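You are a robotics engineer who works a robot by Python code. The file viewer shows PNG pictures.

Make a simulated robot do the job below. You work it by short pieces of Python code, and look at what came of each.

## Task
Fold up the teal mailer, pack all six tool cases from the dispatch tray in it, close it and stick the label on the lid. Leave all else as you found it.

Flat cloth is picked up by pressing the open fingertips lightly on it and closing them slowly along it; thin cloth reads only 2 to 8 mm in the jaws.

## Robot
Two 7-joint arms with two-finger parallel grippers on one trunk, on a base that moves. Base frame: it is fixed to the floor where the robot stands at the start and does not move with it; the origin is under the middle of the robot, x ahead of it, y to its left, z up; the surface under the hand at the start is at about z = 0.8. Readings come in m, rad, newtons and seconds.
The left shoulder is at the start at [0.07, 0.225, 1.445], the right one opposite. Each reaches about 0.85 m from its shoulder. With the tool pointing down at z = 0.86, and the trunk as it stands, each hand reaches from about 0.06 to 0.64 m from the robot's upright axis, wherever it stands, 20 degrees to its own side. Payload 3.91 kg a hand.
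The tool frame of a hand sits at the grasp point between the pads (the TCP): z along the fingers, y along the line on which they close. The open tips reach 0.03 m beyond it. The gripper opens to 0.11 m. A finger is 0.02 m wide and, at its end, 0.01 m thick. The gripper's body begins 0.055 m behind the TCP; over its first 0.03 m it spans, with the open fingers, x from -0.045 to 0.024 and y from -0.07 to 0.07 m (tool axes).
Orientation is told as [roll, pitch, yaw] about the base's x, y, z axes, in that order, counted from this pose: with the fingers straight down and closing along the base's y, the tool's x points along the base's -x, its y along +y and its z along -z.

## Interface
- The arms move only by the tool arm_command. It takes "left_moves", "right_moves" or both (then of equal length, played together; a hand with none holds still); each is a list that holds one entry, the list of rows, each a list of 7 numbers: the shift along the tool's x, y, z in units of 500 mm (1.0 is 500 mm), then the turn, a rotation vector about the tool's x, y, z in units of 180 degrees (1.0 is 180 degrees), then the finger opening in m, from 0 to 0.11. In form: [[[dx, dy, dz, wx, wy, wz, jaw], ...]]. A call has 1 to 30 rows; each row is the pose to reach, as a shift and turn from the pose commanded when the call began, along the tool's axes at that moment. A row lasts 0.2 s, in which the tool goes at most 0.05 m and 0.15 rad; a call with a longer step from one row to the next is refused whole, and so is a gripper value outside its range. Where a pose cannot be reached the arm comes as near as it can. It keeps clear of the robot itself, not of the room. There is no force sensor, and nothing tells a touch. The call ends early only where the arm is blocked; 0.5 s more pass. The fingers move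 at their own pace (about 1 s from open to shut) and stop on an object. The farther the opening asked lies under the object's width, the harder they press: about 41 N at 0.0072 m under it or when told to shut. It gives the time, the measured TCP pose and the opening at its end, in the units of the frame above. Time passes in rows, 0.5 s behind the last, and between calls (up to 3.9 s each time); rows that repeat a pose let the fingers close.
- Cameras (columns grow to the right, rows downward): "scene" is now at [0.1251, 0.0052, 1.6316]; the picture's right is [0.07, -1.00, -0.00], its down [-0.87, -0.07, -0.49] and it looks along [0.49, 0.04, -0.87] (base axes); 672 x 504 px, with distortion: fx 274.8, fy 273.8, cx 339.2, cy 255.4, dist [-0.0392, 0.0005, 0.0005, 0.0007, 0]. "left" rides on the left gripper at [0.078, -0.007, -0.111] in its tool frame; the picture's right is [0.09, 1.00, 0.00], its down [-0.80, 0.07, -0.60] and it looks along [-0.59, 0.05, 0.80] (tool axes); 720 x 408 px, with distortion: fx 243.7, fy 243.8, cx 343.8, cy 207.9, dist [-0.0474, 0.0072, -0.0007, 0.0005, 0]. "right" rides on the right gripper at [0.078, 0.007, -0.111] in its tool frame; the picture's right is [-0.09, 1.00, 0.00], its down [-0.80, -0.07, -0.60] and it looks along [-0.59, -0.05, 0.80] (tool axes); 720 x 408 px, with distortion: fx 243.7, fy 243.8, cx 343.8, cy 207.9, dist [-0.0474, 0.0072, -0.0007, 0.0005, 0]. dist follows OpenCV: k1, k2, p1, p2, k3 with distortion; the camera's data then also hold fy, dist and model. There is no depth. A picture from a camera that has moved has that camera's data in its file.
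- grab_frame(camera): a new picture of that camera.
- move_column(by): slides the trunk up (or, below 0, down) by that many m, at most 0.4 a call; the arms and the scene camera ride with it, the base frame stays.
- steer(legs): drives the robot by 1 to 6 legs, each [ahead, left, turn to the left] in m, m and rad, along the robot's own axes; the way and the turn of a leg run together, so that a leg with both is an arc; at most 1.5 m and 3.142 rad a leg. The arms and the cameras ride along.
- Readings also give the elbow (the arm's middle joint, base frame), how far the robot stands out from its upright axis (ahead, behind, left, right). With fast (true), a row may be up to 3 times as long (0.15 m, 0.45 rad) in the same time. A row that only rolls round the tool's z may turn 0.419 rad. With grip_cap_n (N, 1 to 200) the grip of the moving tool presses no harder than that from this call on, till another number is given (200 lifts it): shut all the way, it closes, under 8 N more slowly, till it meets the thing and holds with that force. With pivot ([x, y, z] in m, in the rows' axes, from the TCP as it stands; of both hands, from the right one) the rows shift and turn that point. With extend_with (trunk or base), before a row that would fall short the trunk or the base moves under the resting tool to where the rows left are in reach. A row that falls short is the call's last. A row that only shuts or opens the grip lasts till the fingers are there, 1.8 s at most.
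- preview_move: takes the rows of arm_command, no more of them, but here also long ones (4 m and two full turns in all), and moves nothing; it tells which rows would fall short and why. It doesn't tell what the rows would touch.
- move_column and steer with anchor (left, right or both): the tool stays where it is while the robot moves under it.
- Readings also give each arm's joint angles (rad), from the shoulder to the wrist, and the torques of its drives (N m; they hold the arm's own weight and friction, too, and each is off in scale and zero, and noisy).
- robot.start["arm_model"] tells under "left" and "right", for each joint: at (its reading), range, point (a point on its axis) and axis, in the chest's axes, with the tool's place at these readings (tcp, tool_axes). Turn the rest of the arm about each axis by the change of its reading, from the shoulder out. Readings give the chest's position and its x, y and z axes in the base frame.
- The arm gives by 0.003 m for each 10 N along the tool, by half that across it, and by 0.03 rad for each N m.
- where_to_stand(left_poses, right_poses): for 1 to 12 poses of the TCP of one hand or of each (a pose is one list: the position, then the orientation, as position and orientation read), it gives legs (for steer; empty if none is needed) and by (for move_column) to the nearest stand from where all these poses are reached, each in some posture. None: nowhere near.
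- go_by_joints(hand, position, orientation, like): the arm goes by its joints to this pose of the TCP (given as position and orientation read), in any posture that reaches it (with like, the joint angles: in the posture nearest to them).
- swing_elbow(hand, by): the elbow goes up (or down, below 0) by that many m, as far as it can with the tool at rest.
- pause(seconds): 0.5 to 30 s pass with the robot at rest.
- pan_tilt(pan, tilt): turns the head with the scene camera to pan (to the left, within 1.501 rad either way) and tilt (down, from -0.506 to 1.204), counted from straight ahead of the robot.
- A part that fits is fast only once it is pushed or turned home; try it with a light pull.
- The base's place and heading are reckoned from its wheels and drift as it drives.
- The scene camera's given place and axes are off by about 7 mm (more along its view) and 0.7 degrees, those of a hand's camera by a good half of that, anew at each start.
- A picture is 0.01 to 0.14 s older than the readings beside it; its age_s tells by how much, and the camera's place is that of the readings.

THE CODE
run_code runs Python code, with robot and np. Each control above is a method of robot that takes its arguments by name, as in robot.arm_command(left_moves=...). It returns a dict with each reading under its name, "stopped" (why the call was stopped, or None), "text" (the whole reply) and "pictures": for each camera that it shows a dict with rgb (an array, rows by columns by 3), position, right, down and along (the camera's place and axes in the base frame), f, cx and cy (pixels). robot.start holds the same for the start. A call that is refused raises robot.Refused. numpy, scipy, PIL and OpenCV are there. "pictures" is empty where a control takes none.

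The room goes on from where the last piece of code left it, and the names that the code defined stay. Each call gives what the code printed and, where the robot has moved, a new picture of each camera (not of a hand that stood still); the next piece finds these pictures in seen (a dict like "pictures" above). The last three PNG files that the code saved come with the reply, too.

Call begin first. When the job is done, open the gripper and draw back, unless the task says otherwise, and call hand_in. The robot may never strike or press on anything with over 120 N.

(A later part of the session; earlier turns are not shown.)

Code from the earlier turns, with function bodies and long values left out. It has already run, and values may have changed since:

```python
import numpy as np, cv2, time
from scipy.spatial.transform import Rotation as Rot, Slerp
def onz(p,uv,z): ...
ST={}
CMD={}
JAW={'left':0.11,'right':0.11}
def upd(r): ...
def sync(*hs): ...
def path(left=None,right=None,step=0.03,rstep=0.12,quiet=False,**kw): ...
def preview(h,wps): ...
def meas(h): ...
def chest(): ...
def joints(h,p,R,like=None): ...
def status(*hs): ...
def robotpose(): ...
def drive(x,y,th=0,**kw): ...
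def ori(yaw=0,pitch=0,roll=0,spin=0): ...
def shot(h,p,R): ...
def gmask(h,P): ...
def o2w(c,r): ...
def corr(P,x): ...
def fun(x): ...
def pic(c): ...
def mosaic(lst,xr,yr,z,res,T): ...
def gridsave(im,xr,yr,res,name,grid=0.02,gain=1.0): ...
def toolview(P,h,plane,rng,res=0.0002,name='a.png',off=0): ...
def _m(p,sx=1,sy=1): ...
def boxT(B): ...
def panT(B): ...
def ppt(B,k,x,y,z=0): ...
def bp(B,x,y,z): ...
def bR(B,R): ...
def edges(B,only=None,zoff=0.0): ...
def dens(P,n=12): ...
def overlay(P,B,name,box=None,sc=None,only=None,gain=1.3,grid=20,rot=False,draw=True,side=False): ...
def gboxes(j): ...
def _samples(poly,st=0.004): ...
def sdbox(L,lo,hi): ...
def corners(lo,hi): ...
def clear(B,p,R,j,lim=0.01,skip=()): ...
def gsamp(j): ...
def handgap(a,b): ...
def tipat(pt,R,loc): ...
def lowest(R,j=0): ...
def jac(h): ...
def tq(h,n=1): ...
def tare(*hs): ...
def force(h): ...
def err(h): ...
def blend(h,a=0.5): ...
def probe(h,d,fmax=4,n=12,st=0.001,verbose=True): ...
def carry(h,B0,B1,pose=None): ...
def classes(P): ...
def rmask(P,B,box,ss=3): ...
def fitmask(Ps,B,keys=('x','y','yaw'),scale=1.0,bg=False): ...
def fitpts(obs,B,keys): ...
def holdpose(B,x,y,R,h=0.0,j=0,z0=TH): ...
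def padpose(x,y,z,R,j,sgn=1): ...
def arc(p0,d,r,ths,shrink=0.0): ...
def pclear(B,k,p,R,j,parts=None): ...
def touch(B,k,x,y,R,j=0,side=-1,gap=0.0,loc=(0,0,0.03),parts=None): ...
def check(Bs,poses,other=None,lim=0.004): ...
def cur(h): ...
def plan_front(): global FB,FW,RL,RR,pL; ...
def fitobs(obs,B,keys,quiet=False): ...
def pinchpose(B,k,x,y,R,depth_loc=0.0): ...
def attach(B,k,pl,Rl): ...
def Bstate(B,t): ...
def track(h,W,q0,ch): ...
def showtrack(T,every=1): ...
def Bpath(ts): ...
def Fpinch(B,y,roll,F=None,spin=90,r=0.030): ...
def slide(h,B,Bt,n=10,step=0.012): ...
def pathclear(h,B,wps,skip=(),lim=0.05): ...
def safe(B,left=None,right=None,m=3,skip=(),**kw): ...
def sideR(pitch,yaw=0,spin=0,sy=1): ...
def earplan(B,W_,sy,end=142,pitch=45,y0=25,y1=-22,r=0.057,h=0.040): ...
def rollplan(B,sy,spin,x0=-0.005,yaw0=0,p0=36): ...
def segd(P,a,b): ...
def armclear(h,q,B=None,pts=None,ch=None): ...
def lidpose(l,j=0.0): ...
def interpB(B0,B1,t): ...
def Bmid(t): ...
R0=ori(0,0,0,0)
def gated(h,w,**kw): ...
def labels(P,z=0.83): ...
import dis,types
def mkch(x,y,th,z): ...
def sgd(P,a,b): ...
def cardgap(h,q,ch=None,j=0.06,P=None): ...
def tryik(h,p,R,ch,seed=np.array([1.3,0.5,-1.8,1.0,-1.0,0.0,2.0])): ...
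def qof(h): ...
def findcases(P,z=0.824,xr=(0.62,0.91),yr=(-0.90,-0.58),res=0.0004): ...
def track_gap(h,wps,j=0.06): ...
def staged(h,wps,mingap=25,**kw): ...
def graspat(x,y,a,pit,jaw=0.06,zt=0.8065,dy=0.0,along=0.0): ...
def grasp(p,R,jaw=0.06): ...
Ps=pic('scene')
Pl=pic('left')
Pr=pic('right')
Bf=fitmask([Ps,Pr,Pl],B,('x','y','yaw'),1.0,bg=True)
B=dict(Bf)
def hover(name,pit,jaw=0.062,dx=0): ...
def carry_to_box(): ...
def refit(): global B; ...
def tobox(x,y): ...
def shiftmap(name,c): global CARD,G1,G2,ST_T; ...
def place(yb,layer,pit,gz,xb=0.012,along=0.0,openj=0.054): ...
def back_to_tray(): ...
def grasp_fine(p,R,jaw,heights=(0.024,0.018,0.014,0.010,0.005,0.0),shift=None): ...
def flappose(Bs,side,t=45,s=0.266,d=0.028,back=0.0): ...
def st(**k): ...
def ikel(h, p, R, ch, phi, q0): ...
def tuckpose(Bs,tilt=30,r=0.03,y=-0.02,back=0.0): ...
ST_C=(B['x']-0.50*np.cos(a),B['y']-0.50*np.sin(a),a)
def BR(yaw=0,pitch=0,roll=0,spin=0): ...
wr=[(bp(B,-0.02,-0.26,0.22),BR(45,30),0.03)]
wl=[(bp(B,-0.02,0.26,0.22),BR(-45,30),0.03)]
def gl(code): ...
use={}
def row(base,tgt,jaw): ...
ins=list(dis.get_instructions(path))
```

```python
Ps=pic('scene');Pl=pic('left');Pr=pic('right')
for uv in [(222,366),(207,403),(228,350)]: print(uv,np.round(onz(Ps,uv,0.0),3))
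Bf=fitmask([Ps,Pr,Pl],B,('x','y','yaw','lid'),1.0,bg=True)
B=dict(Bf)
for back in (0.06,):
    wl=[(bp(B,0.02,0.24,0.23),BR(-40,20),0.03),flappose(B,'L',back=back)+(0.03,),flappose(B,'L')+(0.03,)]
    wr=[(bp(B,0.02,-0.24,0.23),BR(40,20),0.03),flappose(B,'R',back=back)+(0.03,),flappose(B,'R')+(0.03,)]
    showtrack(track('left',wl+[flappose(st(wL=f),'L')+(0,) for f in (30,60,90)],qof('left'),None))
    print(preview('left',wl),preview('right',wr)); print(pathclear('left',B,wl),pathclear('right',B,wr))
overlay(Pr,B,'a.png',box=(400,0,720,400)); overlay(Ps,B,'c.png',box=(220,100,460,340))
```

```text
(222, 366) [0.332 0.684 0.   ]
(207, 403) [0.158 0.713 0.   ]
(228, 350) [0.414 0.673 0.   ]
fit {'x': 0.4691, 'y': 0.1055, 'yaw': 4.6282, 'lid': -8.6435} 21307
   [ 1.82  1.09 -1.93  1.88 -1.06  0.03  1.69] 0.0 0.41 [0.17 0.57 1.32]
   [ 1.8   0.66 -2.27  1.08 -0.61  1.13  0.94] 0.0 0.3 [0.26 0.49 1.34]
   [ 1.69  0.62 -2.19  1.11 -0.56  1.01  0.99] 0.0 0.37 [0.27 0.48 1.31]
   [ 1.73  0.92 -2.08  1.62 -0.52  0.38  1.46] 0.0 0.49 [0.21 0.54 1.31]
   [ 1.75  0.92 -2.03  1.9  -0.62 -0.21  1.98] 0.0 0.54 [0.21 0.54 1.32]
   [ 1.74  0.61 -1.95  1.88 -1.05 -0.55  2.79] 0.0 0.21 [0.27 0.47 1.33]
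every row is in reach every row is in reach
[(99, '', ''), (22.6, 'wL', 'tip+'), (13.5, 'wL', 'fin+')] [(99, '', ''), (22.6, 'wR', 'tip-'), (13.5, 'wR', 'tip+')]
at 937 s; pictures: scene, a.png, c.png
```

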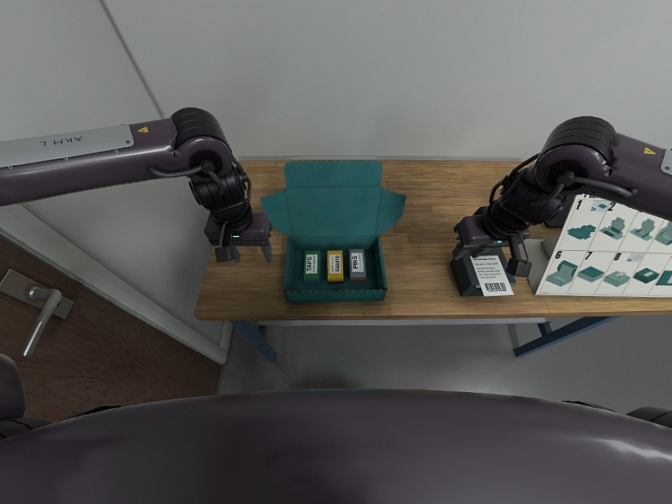

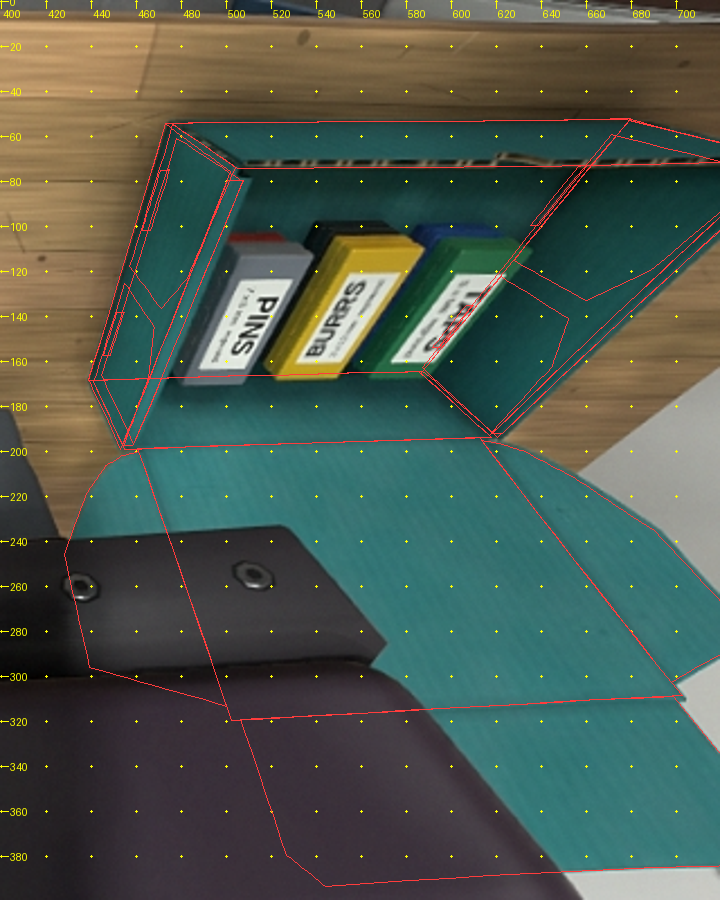

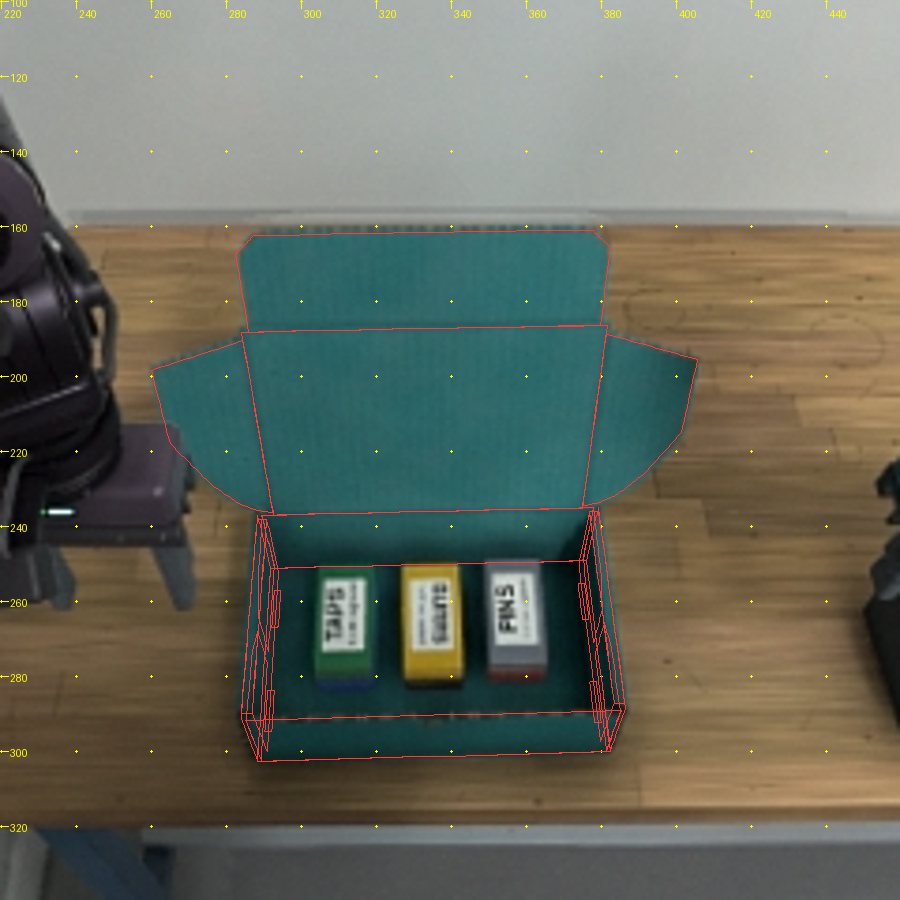

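```python
def both(wl,wr,**kw):
    for h,w in (('left',wl),('right',wr)):
        pv=preview(h,w)
        if 'every row' not in pv: print('NOT RUN',pv); return False
    kw.setdefault('quiet',True)
    return path(left=wl,right=wr,**kw)
wl=[(bp(B,0.025,0.215,0.235),BR(-35,15),0.03),flappose(B,'L',back=0.06)+(0.03,)]
wr=[(bp(B,0.025,-0.215,0.235),BR(35,15),0.03),flappose(B,'R',back=0.06)+(0.03,)]
print(pathclear('left',B,wl),pathclear('right',B,wr))
ok=both(wl,wr,grip_cap_n=200); print(ok); status(); print(ST['left_elbow'],ST['right_elbow'])
Ps=pic('scene');Pl=pic('left');Pr=pic('right')
overlay(Pr,B,'a.png',box=(160,0,560,260)); overlay(Pl,B,'b.png',box=(160,0,560,260))
```

```text
[(99, '', ''), (20.2, 'wL', 'tip+')] [(99, '', ''), (20.2, 'wR', 'tip-')]
True
l p [0.5642 0.3201 1.0455] z [-0.05 -0.71 -0.7 ] x [-0.17  0.7  -0.7 ] jaw 0.0304 err [ 1.   0.1 -1.1] [ 0.2 -0.   0.2] q [ 1.76  0.68 -2.12  1.06 -0.85  1.07  0.78]
r p [ 0.5959 -0.0918  1.0484] z [-0.17  0.7  -0.7 ] x [-0.05 -0.71 -0.7 ] jaw 0.0311 err [-0.6 -0.8  1.8] [ 0.1 -0.1  0.1] q [ 1.73  0.58 -2.12  0.96 -0.9   1.13  0.7 ]
[0.3139, 0.4598, 1.325] [0.2878, -0.3229, 1.3201]
at 943 s; pictures: scene, right, left, a.png, b.png
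```

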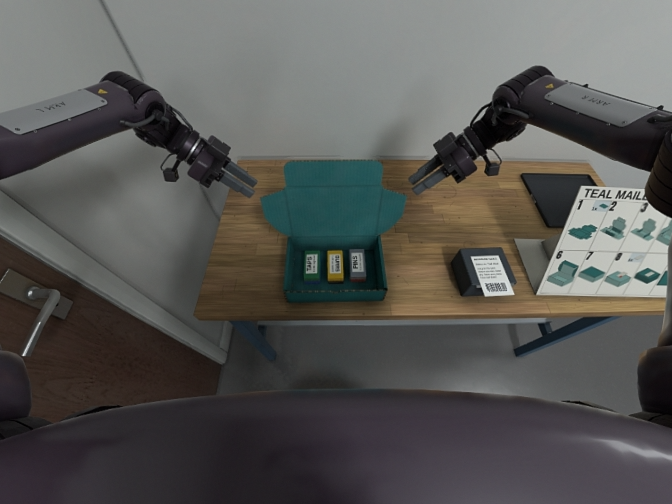

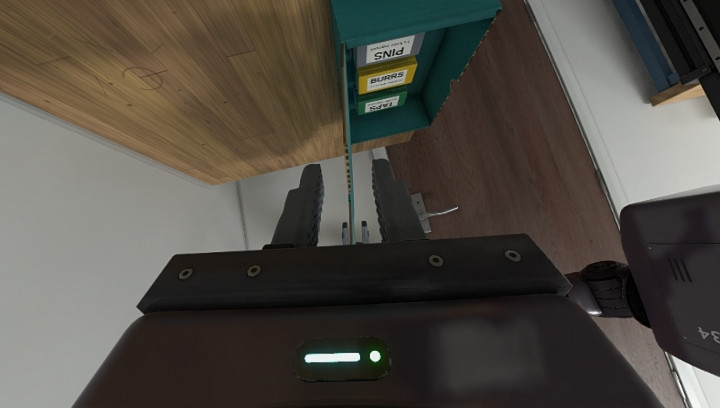

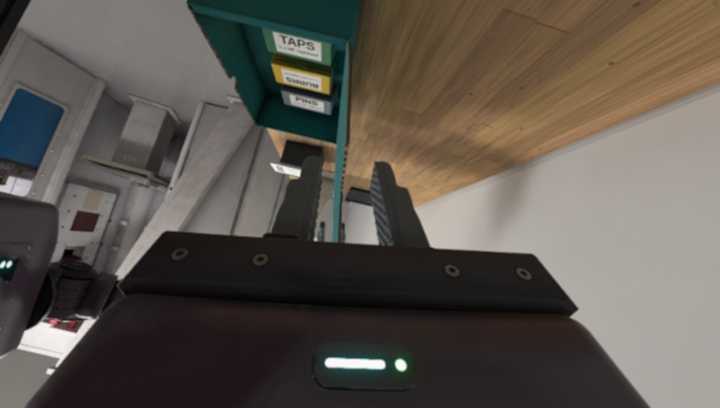

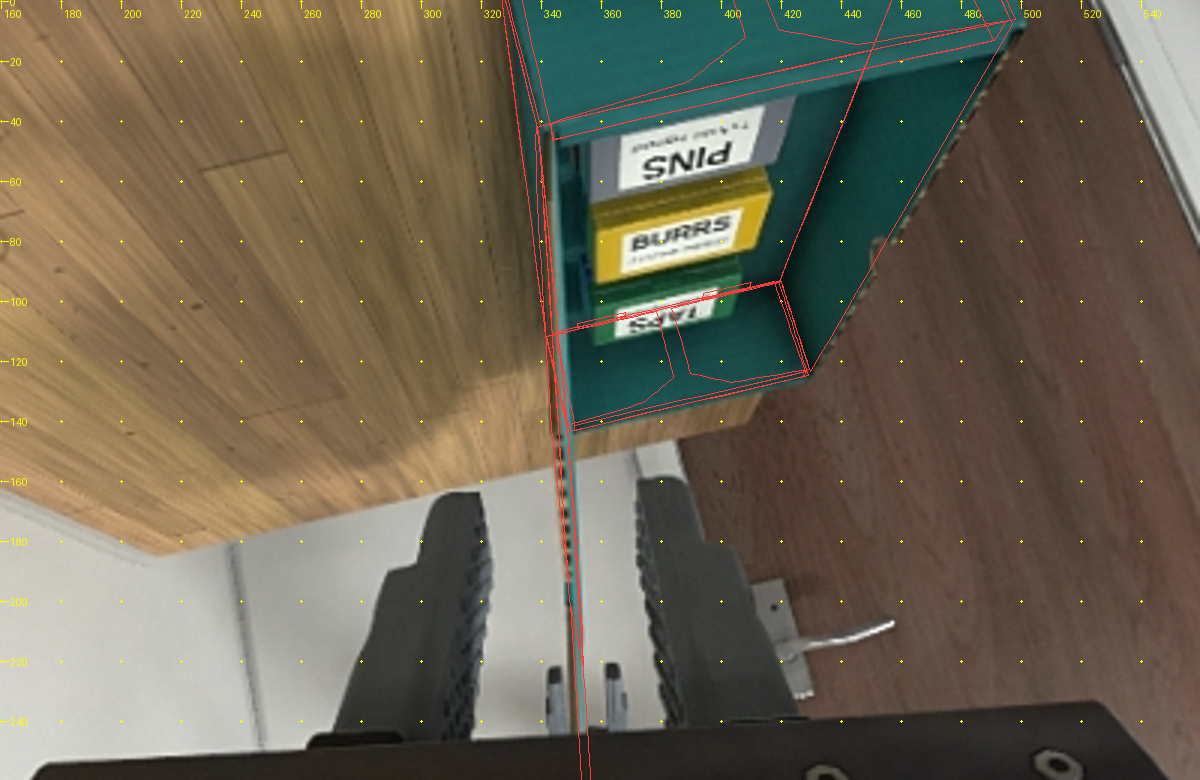

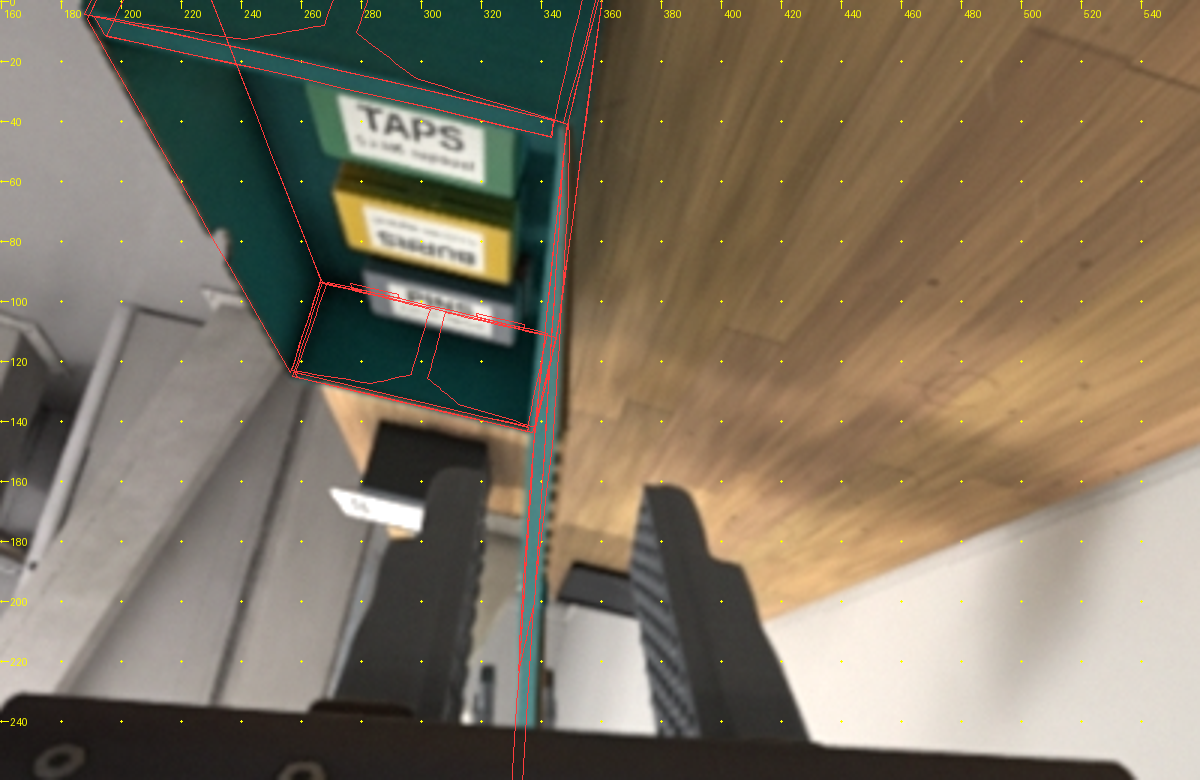

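```python
ok=both([flappose(B,'L')+(0.03,)],[flappose(B,'R')+(0.03,)],step=0.012)
ok=ok and path(left=[flappose(B,'L')+(0.0,)]*3,right=[flappose(B,'R')+(0.0,)]*3,quiet=True,grip_cap_n=30); status()
def foldw(fs,lid=None,t=45,s=0.266,**kw):
    S_=[st(wL=f,wR=f,**({} if lid is None else {'lid':lid})) for f in fs]
    return both([flappose(b,'L',t,s)+(0.0,) for b in S_],[flappose(b,'R',t,s)+(0.0,) for b in S_],step=0.01,rstep=0.06,**kw)
ok=ok and foldw(np.arange(5,46,5)); print(ok); status()
Ps=pic('scene');Pl=pic('left');Pr=pic('right')
overlay(Ps,st(wL=45,wR=45),'a.png',box=(200,100,480,340))
```

```text
l p [0.5609 0.2787 1.0059] z [-0.05 -0.71 -0.7 ] x [-0.18  0.7  -0.7 ] jaw 0.0022 err [1.  1.6 1.2] [0.1 0.2 0.4] q [ 1.64  0.66 -2.02  1.1  -0.79  0.95  0.83]
r p [ 0.5866 -0.0492  1.0059] z [-0.17  0.7  -0.7 ] x [-0.05 -0.71 -0.7 ] jaw 0.002 err [0.3 0.1 1.2] [0.1 0.1 0.4] q [ 1.62  0.56 -2.01  0.99 -0.86  1.    0.75]
True
l p [0.5257 0.2601 1.0109] z [ 0.42 -0.47 -0.78] x [-0.64  0.45 -0.62] jaw 0.0022 err [-1.1  0.1  0.7] [ 0.  -0.3 -0.1] q [ 1.51  1.02 -1.74  1.8  -0.68  0.01  1.6 ]
r p [ 0.5501 -0.0366  1.013 ] z [ 0.34  0.53 -0.77] x [-0.56 -0.55 -0.62] jaw 0.002 err [-0.8  1.   2.8] [ 0.2 -0.2  0.2] q [ 1.48  0.97 -1.68  1.75 -0.72  0.03  1.56]
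at 952 s; pictures: scene, right, left, a.png
```

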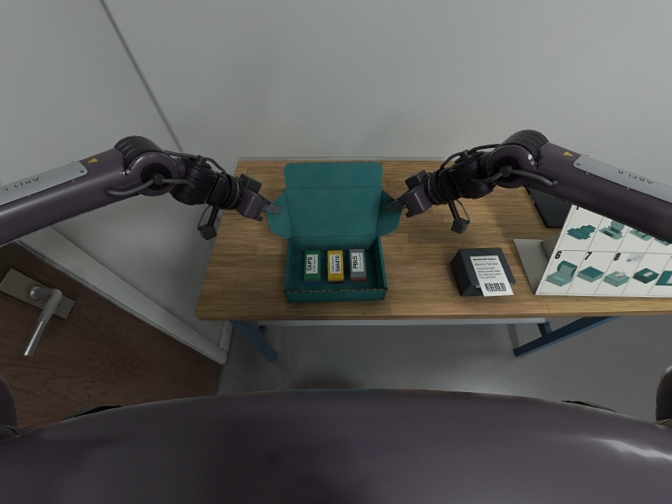

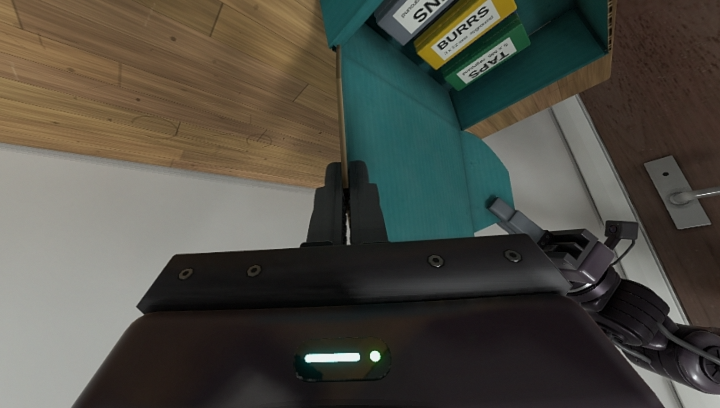

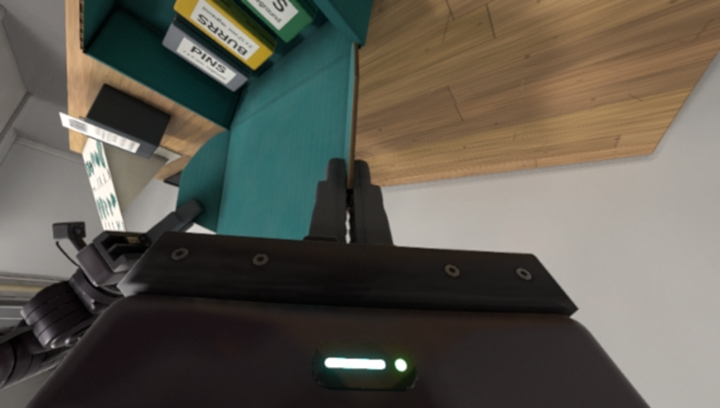

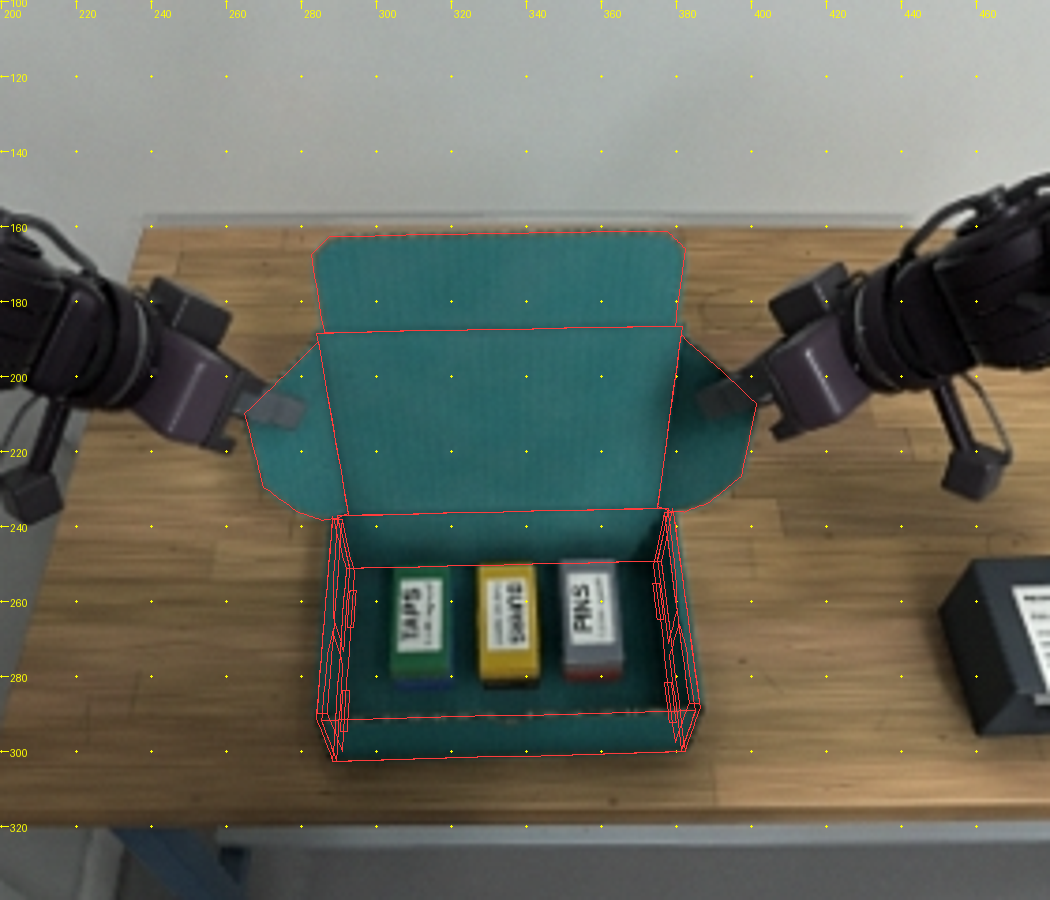

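```python
ok=foldw(np.arange(50,91,5)); print(ok); status()
Ps=pic('scene'); overlay(Ps,st(wL=90,wR=90),'a.png',box=(200,100,480,340))
if ok:
    ok=foldw(np.arange(85,51,-5)); 
    b=st(wL=52,wR=52)
    ok=ok and both([flappose(b,'L')+(0.0,)]+[flappose(b,'L')+(0.03,)]*3,[flappose(b,'R')+(0.0,)]+[flappose(b,'R')+(0.03,)]*3,step=0.01,rstep=0.06)
    ok=ok and both([flappose(b,'L',back=0.06)+(0.03,)],[flappose(b,'R',back=0.06)+(0.03,)],step=0.012)
    print(ok); status()
    Ps=pic('scene');Pl=pic('left');Pr=pic('right')
    Bf=fitmask([Ps,Pr,Pl],b,('x','y','yaw','lid','wL','wR'),1.0,bg=True)
    overlay(Ps,Bf,'b.png',box=(200,100,480,340)); overlay(Pr,Bf,'c.png',box=(260,0,660,260))
```

```text
True
l p [0.5148 0.2246 1.0145] z [ 0.59  0.05 -0.81] x [-0.8  -0.06 -0.59] jaw 0.0022 err [-0.6  0.5  2. ] [ 0.1 -0.4 -0.1] q [ 1.51  0.68 -1.68  1.88 -1.18 -0.68  2.69]
r p [ 0.5337 -0.0046  1.0145] z [ 0.59  0.05 -0.81] x [-0.81 -0.07 -0.59] jaw 0.0019 err [-0.2 -0.5  2. ] [-0.1 -0.3  0.1] q [ 1.47  0.65 -1.62  1.85 -1.18 -0.68  2.62]
True
l p [0.4946 0.2792 1.0571] z [ 0.47 -0.4  -0.79] x [-0.7   0.37 -0.61] jaw 0.0301 err [-0.4  0.2 -1. ] [-0.2  0.   0.3] q [ 1.59  1.16 -1.68  2.   -0.81 -0.08  1.78]
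r p [ 0.5224 -0.0607  1.0584] z [ 0.4   0.47 -0.78] x [-0.62 -0.49 -0.61] jaw 0.0301 err [-0.2  0.9  0.3] [ 0.1 -0.2 -0.1] q [ 1.54  1.11 -1.62  1.95 -0.84 -0.06  1.73]
fit {'x': 0.4698, 'y': 0.1061, 'yaw': 4.6366, 'lid': -8.8055, 'wL': 53.047, 'wR': 52.2964} 14369
at 962 s; pictures: scene, right, left, a.png, b.png, c.png
```

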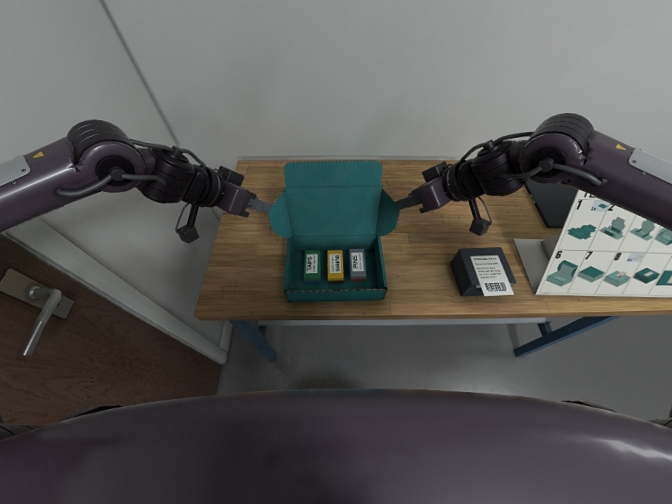

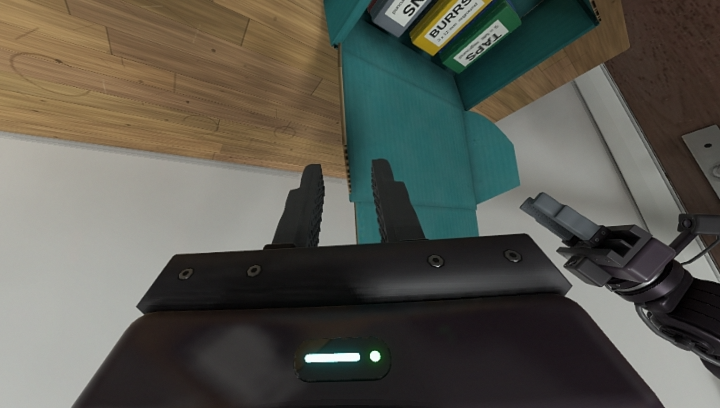

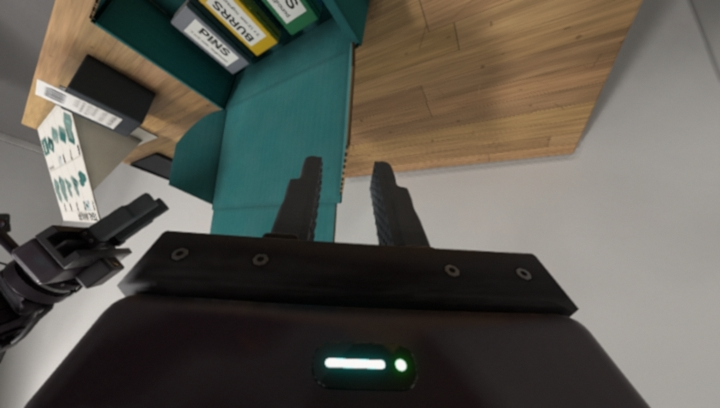

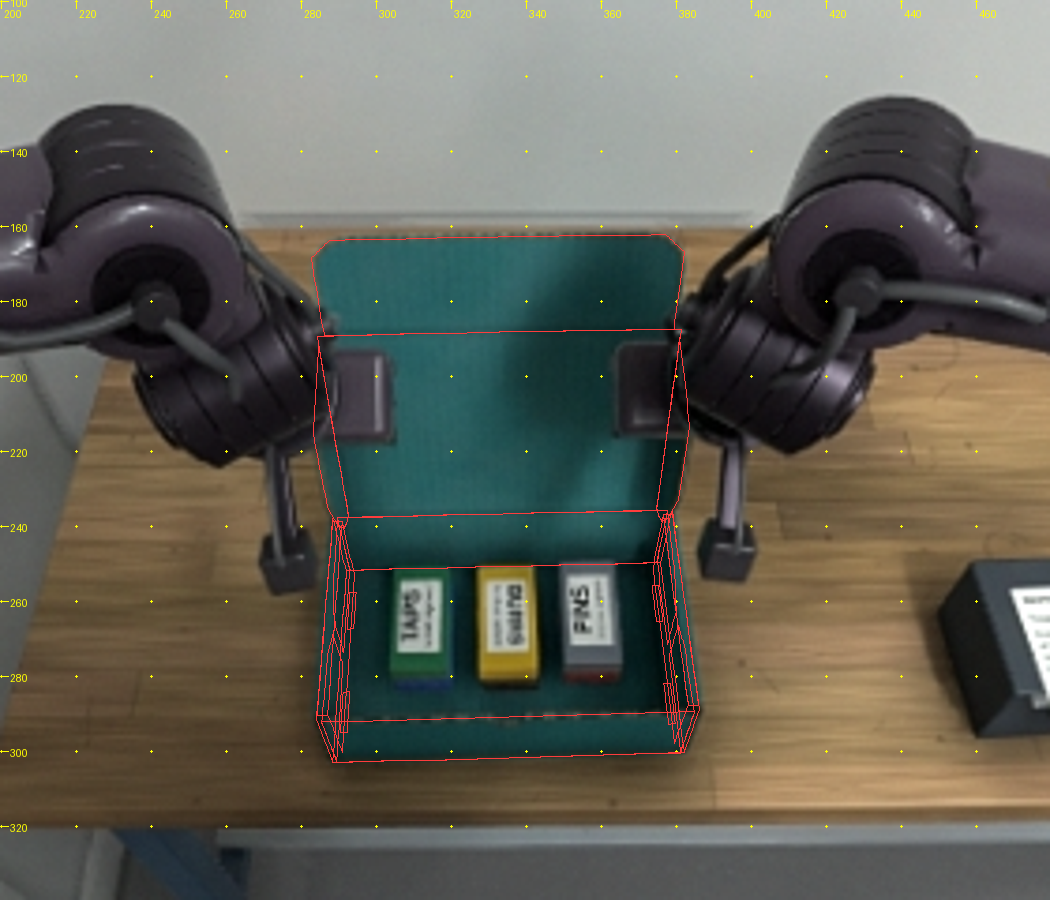

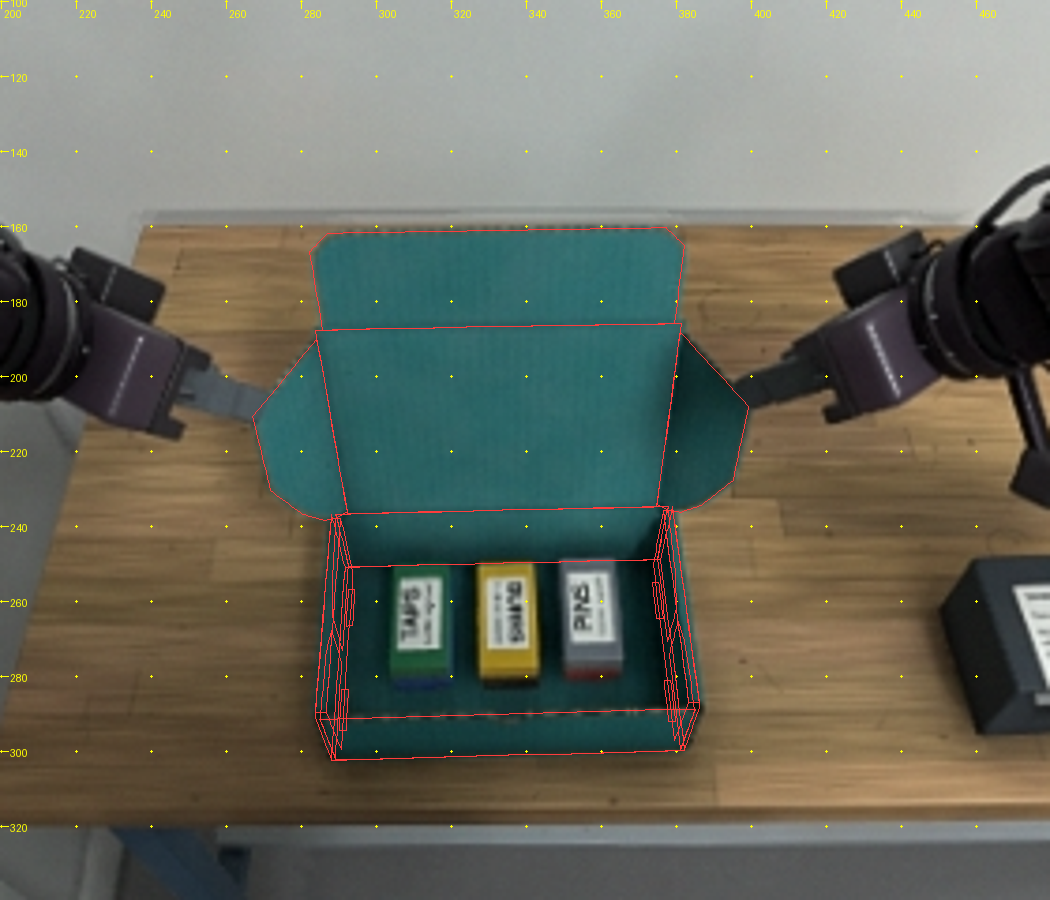

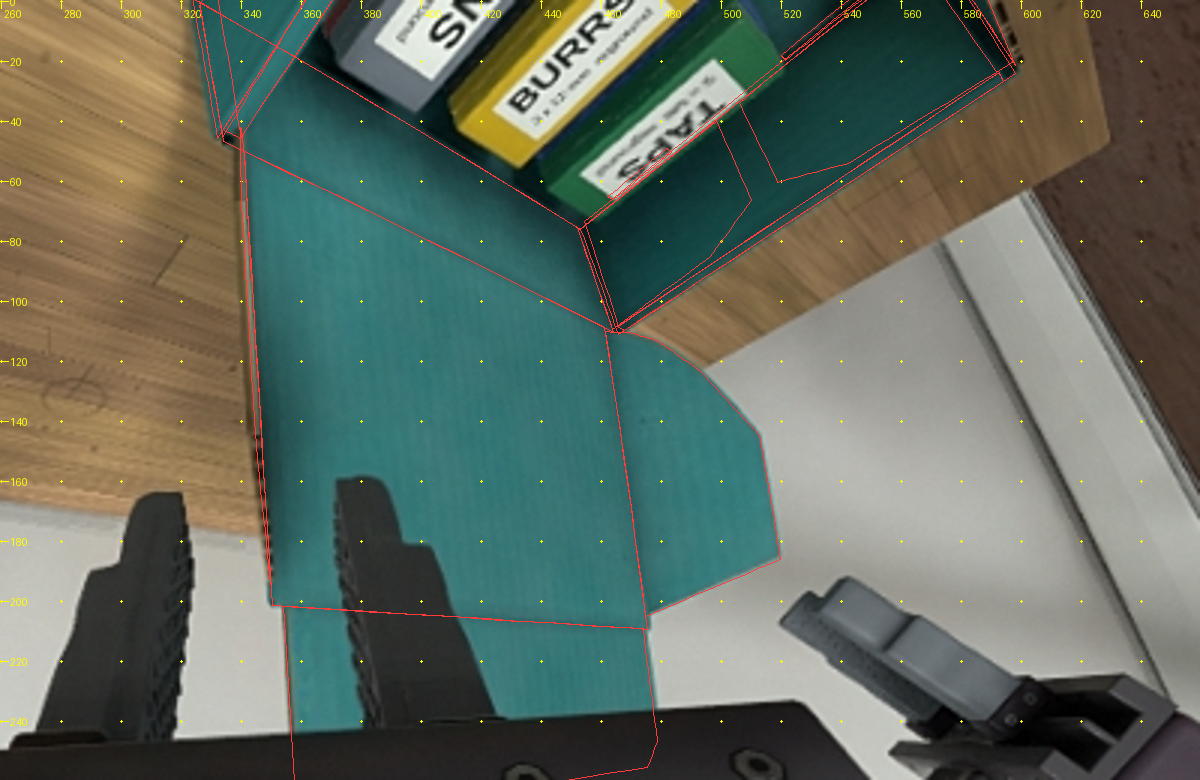

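```python
B=dict(Bf)
upd(robot.move_column(by=0.09)); sync('left','right'); print(chest()[0])
TT=35
p1,R1=tuckpose(B,TT,back=0.075); p2,R2=tuckpose(B,TT,back=0.055)
wr=[(cur('right')[0]*0.5+p1*0.5+[0,0,0.02],BR(65,33),0.03),(p1,R1,0.03),(p2,R2,0.03)]
print(pathclear('right',B,wr)); print(preview('right',wr+[tuckpose(st(tuck=f),TT)+(0,) for f in (0,25,50,75,98)]))
ok=gated('right',wr); status()
Pr=pic('right'); overlay(Pr,B,'a.png',box=(160,0,560,260))
```

```text
[-0.0226  0.0719  1.3774]
[(49.7, 'tuck', 'tip-'), (22.4, 'tuck', 'tip-'), (13.9, 'tuck', 'tip-')]
every row is in reach
l p [0.4945 0.2796 1.1463] z [ 0.47 -0.4  -0.78] x [-0.7   0.37 -0.61] jaw 0.0301 err [-0.2 -0.7  0.7] [-0.1 -0.1 -0. ] q [ 1.61  1.16 -1.69  2.01 -0.82 -0.08  1.78]
r p [0.6012 0.0473 1.1311] z [-0.18  0.56 -0.81] x [-0.02 -0.82 -0.57] jaw 0.0301 err [ 1.2 -0.4  2.2] [ 0.1 -0.1  0.2] q [ 1.68  0.26 -1.95  0.81 -1.08  0.89  0.77]
at 967 s; pictures: scene, right, left, a.png
```

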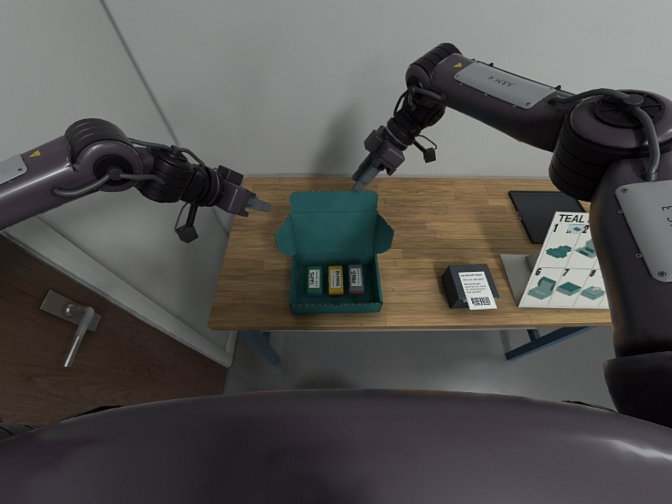

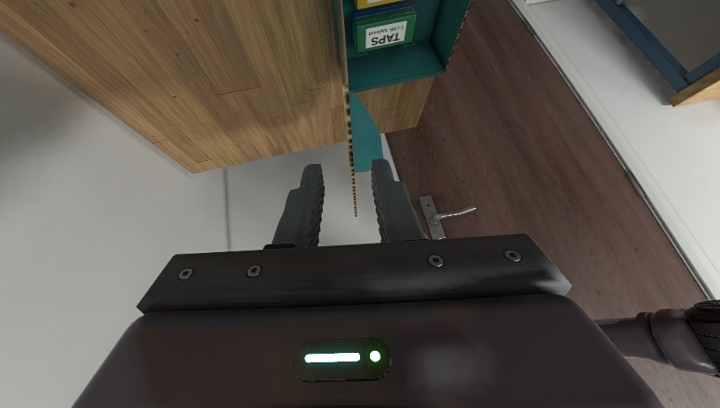

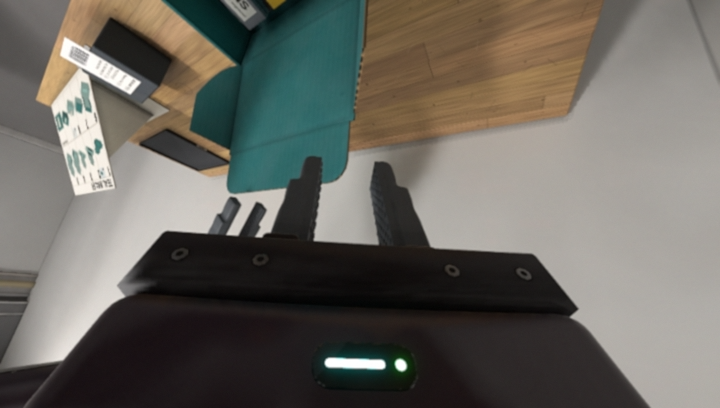

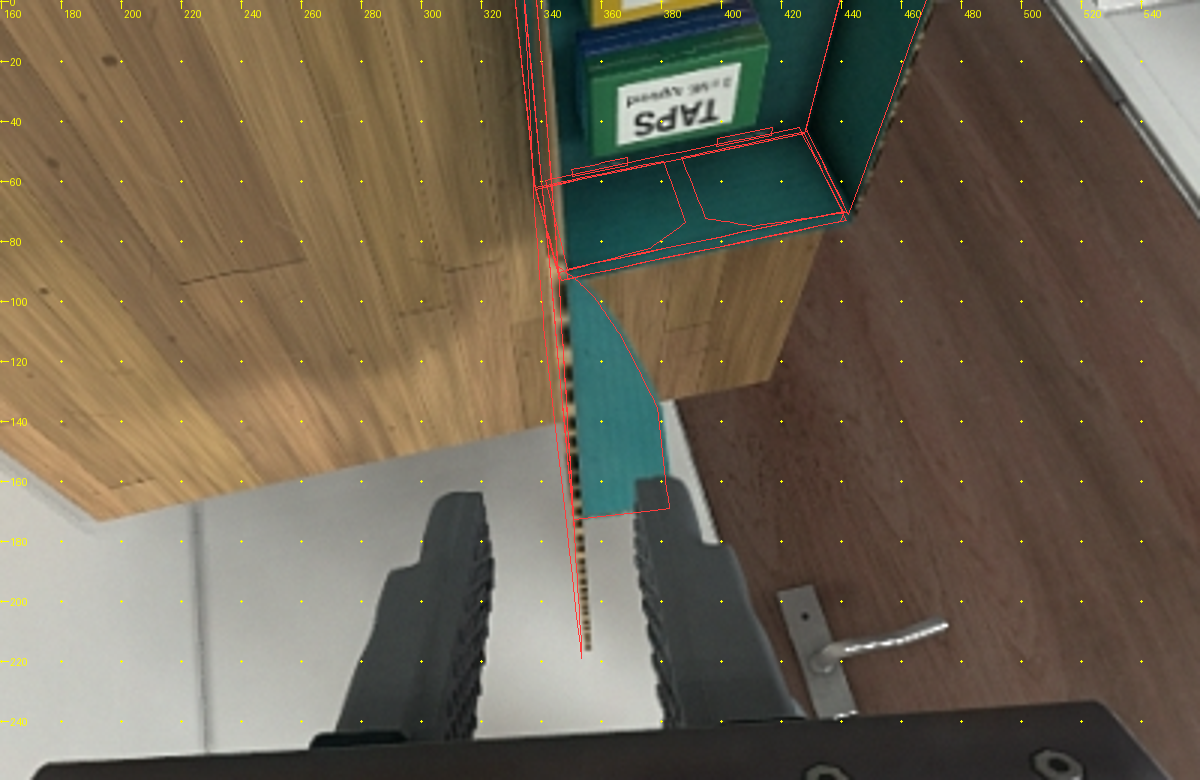

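```python
ok=gated('right',[tuckpose(B,TT)+(0.03,)],step=0.012)
ok=ok and path(right=[tuckpose(B,TT)+(0.0,)]*3,quiet=True); status()
ok=ok and gated('right',[tuckpose(st(tuck=f),TT)+(0.0,) for f in np.arange(5,51,5)],step=0.01,rstep=0.06); status()
Ps=pic('scene');Pl=pic('left')
overlay(Ps,st(tuck=50),'a.png',box=(220,130,460,340)); overlay(Pl,st(tuck=50),'b.png',box=(60,0,460,240))
```

```text
l p [0.494  0.2818 1.1459] z [ 0.47 -0.4  -0.78] x [-0.7   0.37 -0.61] jaw 0.0301 err [-0.8  1.4  0.3] [-0.1 -0.1 -0. ] q [ 1.61  1.16 -1.69  2.01 -0.82 -0.08  1.78]
r p [0.592  0.0775 1.0859] z [-0.18  0.56 -0.81] x [-0.03 -0.82 -0.57] jaw 0.0019 err [ 1.8 -1.1  1.5] [ 0.   0.1 -0.1] q [ 1.57  0.22 -1.9   0.82 -1.02  0.8   0.81]
l p [0.4939 0.2799 1.1478] z [ 0.47 -0.4  -0.78] x [-0.7   0.37 -0.61] jaw 0.0301 err [-0.9 -0.5  2.2] [-0.1 -0.1 -0. ] q [ 1.6   1.16 -1.7   2.   -0.8  -0.08  1.78]
r p [0.5444 0.0731 1.0741] z [ 0.48  0.61 -0.63] x [ 0.43 -0.79 -0.43] jaw 0.002 err [-1.6 -1.8  2.1] [-0.4  0.4 -0.3] q [ 1.38  0.77 -1.8   1.77 -0.32 -0.24  0.52]
at 976 s; pictures: scene, right, a.png, b.png
```

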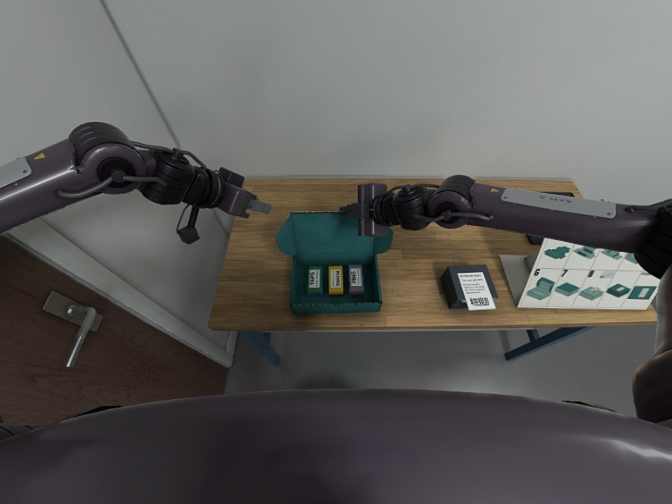

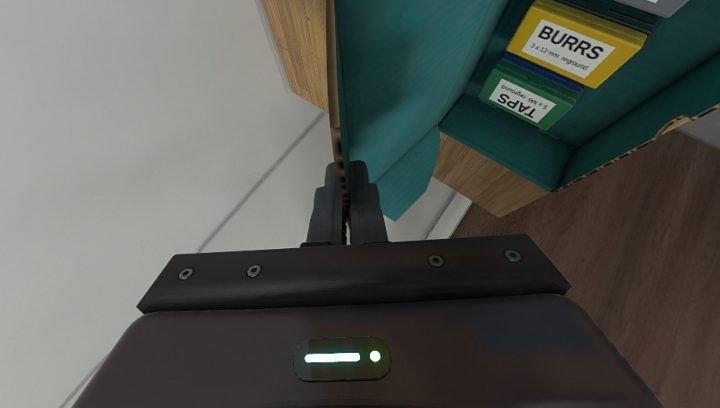

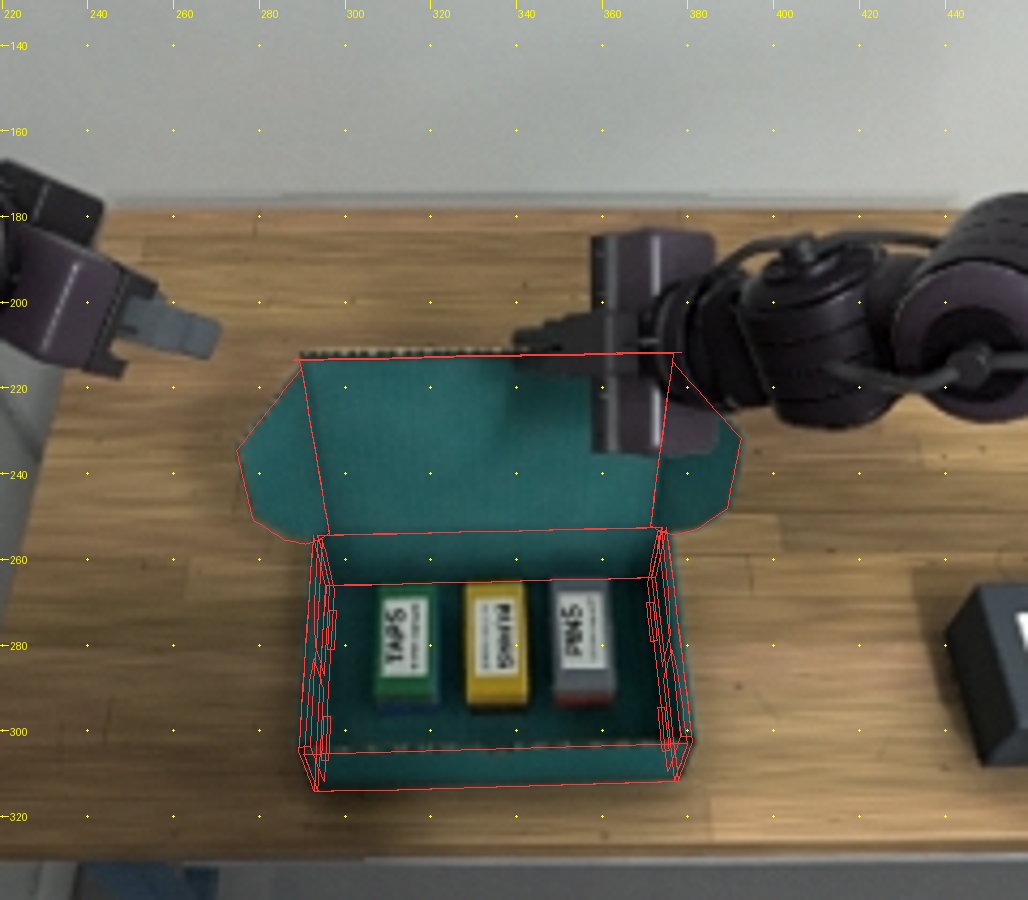

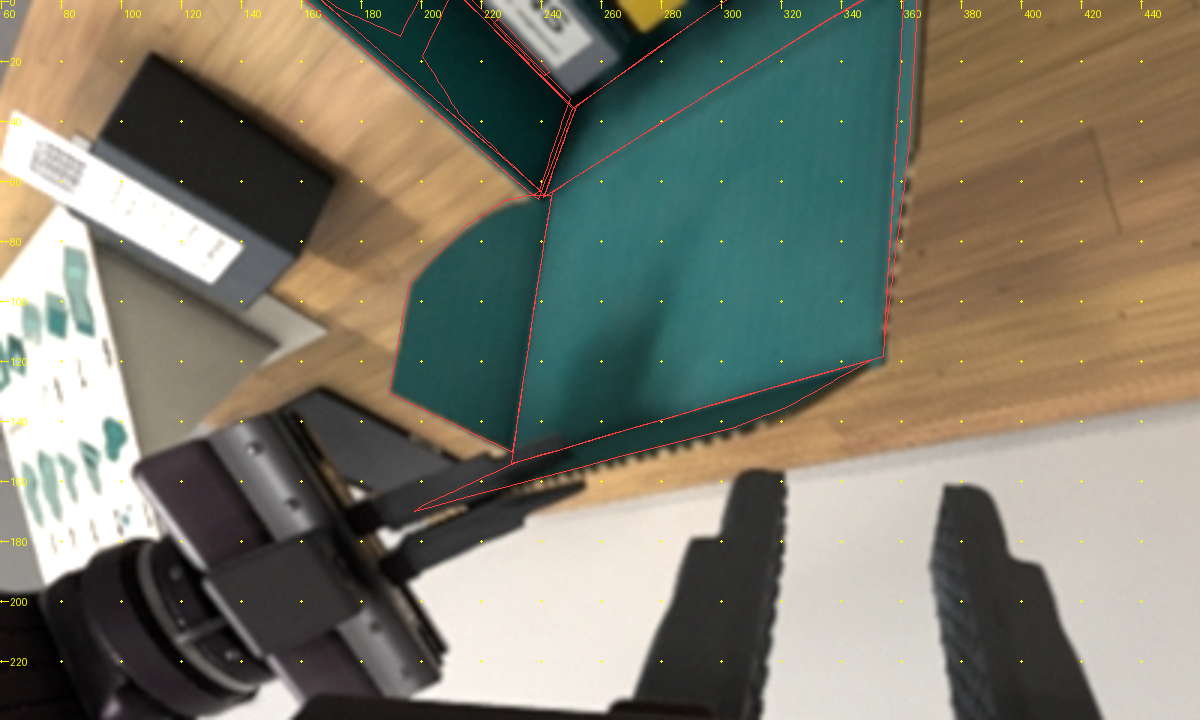

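```python
for f in (75,96):
    b=st(tuck=f); print(clear(b,*tuckpose(b,TT),0.003,0.04))
ok=gated('right',[tuckpose(st(tuck=f),TT)+(0.0,) for f in list(np.arange(55,96,5))+[96]],step=0.01,rstep=0.06); status()
Pl=pic('left'); overlay(Pl,st(tuck=96),'a.png',box=(60,0,460,240))
if ok:
    b=st(tuck=58)
    ok=gated('right',[tuckpose(st(tuck=f),TT)+(0.0,) for f in (90,85,80,75,70,65,58)]+[tuckpose(b,TT)+(0.03,)]*3,step=0.01,rstep=0.06)
    ok=ok and gated('right',[tuckpose(b,TT,back=0.07)+(0.03,)],step=0.012); status()
    Ps=pic('scene');Pl=pic('left');Pr=pic('right')
    Bf=fitmask([Ps,Pr,Pl],b,('x','y','yaw','lid','tuck'),1.0,bg=True)
    overlay(Pl,Bf,'b.png',box=(60,0,460,240)); overlay(Pr,Bf,'c.png',box=(260,0,660,260))
```

```text
{'lid': ('tip+', 22.8), 'tuck': ('fin+', -0.0), 'wR': ('cam', 38.8)}
{'lid': ('tip+', 21.5), 'tuck': ('tip-', -0.0), 'wR': ('cam', 26.5)}
l p [0.494  0.2798 1.1477] z [ 0.47 -0.4  -0.79] x [-0.7   0.37 -0.61] jaw 0.0301 err [-0.7 -0.6  2.1] [0. 0. 0.] q [ 1.6   1.16 -1.7   2.   -0.81 -0.08  1.78]
r p [0.5278 0.0723 1.034 ] z [ 0.77  0.64 -0.06] x [ 0.64 -0.77 -0.04] jaw 0.002 err [ 0.7 -1.1  0.3] [-0.2  0.5  0.2] q [ 1.02  0.65 -2.05  1.6   0.88 -0.22 -0.41]
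l p [0.4931 0.2794 1.1461] z [ 0.47 -0.4  -0.79] x [-0.7   0.37 -0.61] jaw 0.0301 err [-1.7 -1.   0.5] [0. 0. 0.] q [ 1.6   1.16 -1.7   2.   -0.8  -0.08  1.78]
r p [0.5012 0.0319 1.1046] z [ 0.57  0.62 -0.54] x [ 0.5  -0.78 -0.38] jaw 0.0305 err [0.3 0.9 0.1] [0.  0.  0.1] q [ 1.41  1.01 -1.88  2.04 -0.15 -0.33  0.34]
fit {'x': 0.4765, 'y': 0.1068, 'yaw': 4.9087, 'lid': -9.0297, 'tuck': 58.4882} 12068
at 986 s; pictures: scene, right, a.png, b.png, c.png
```

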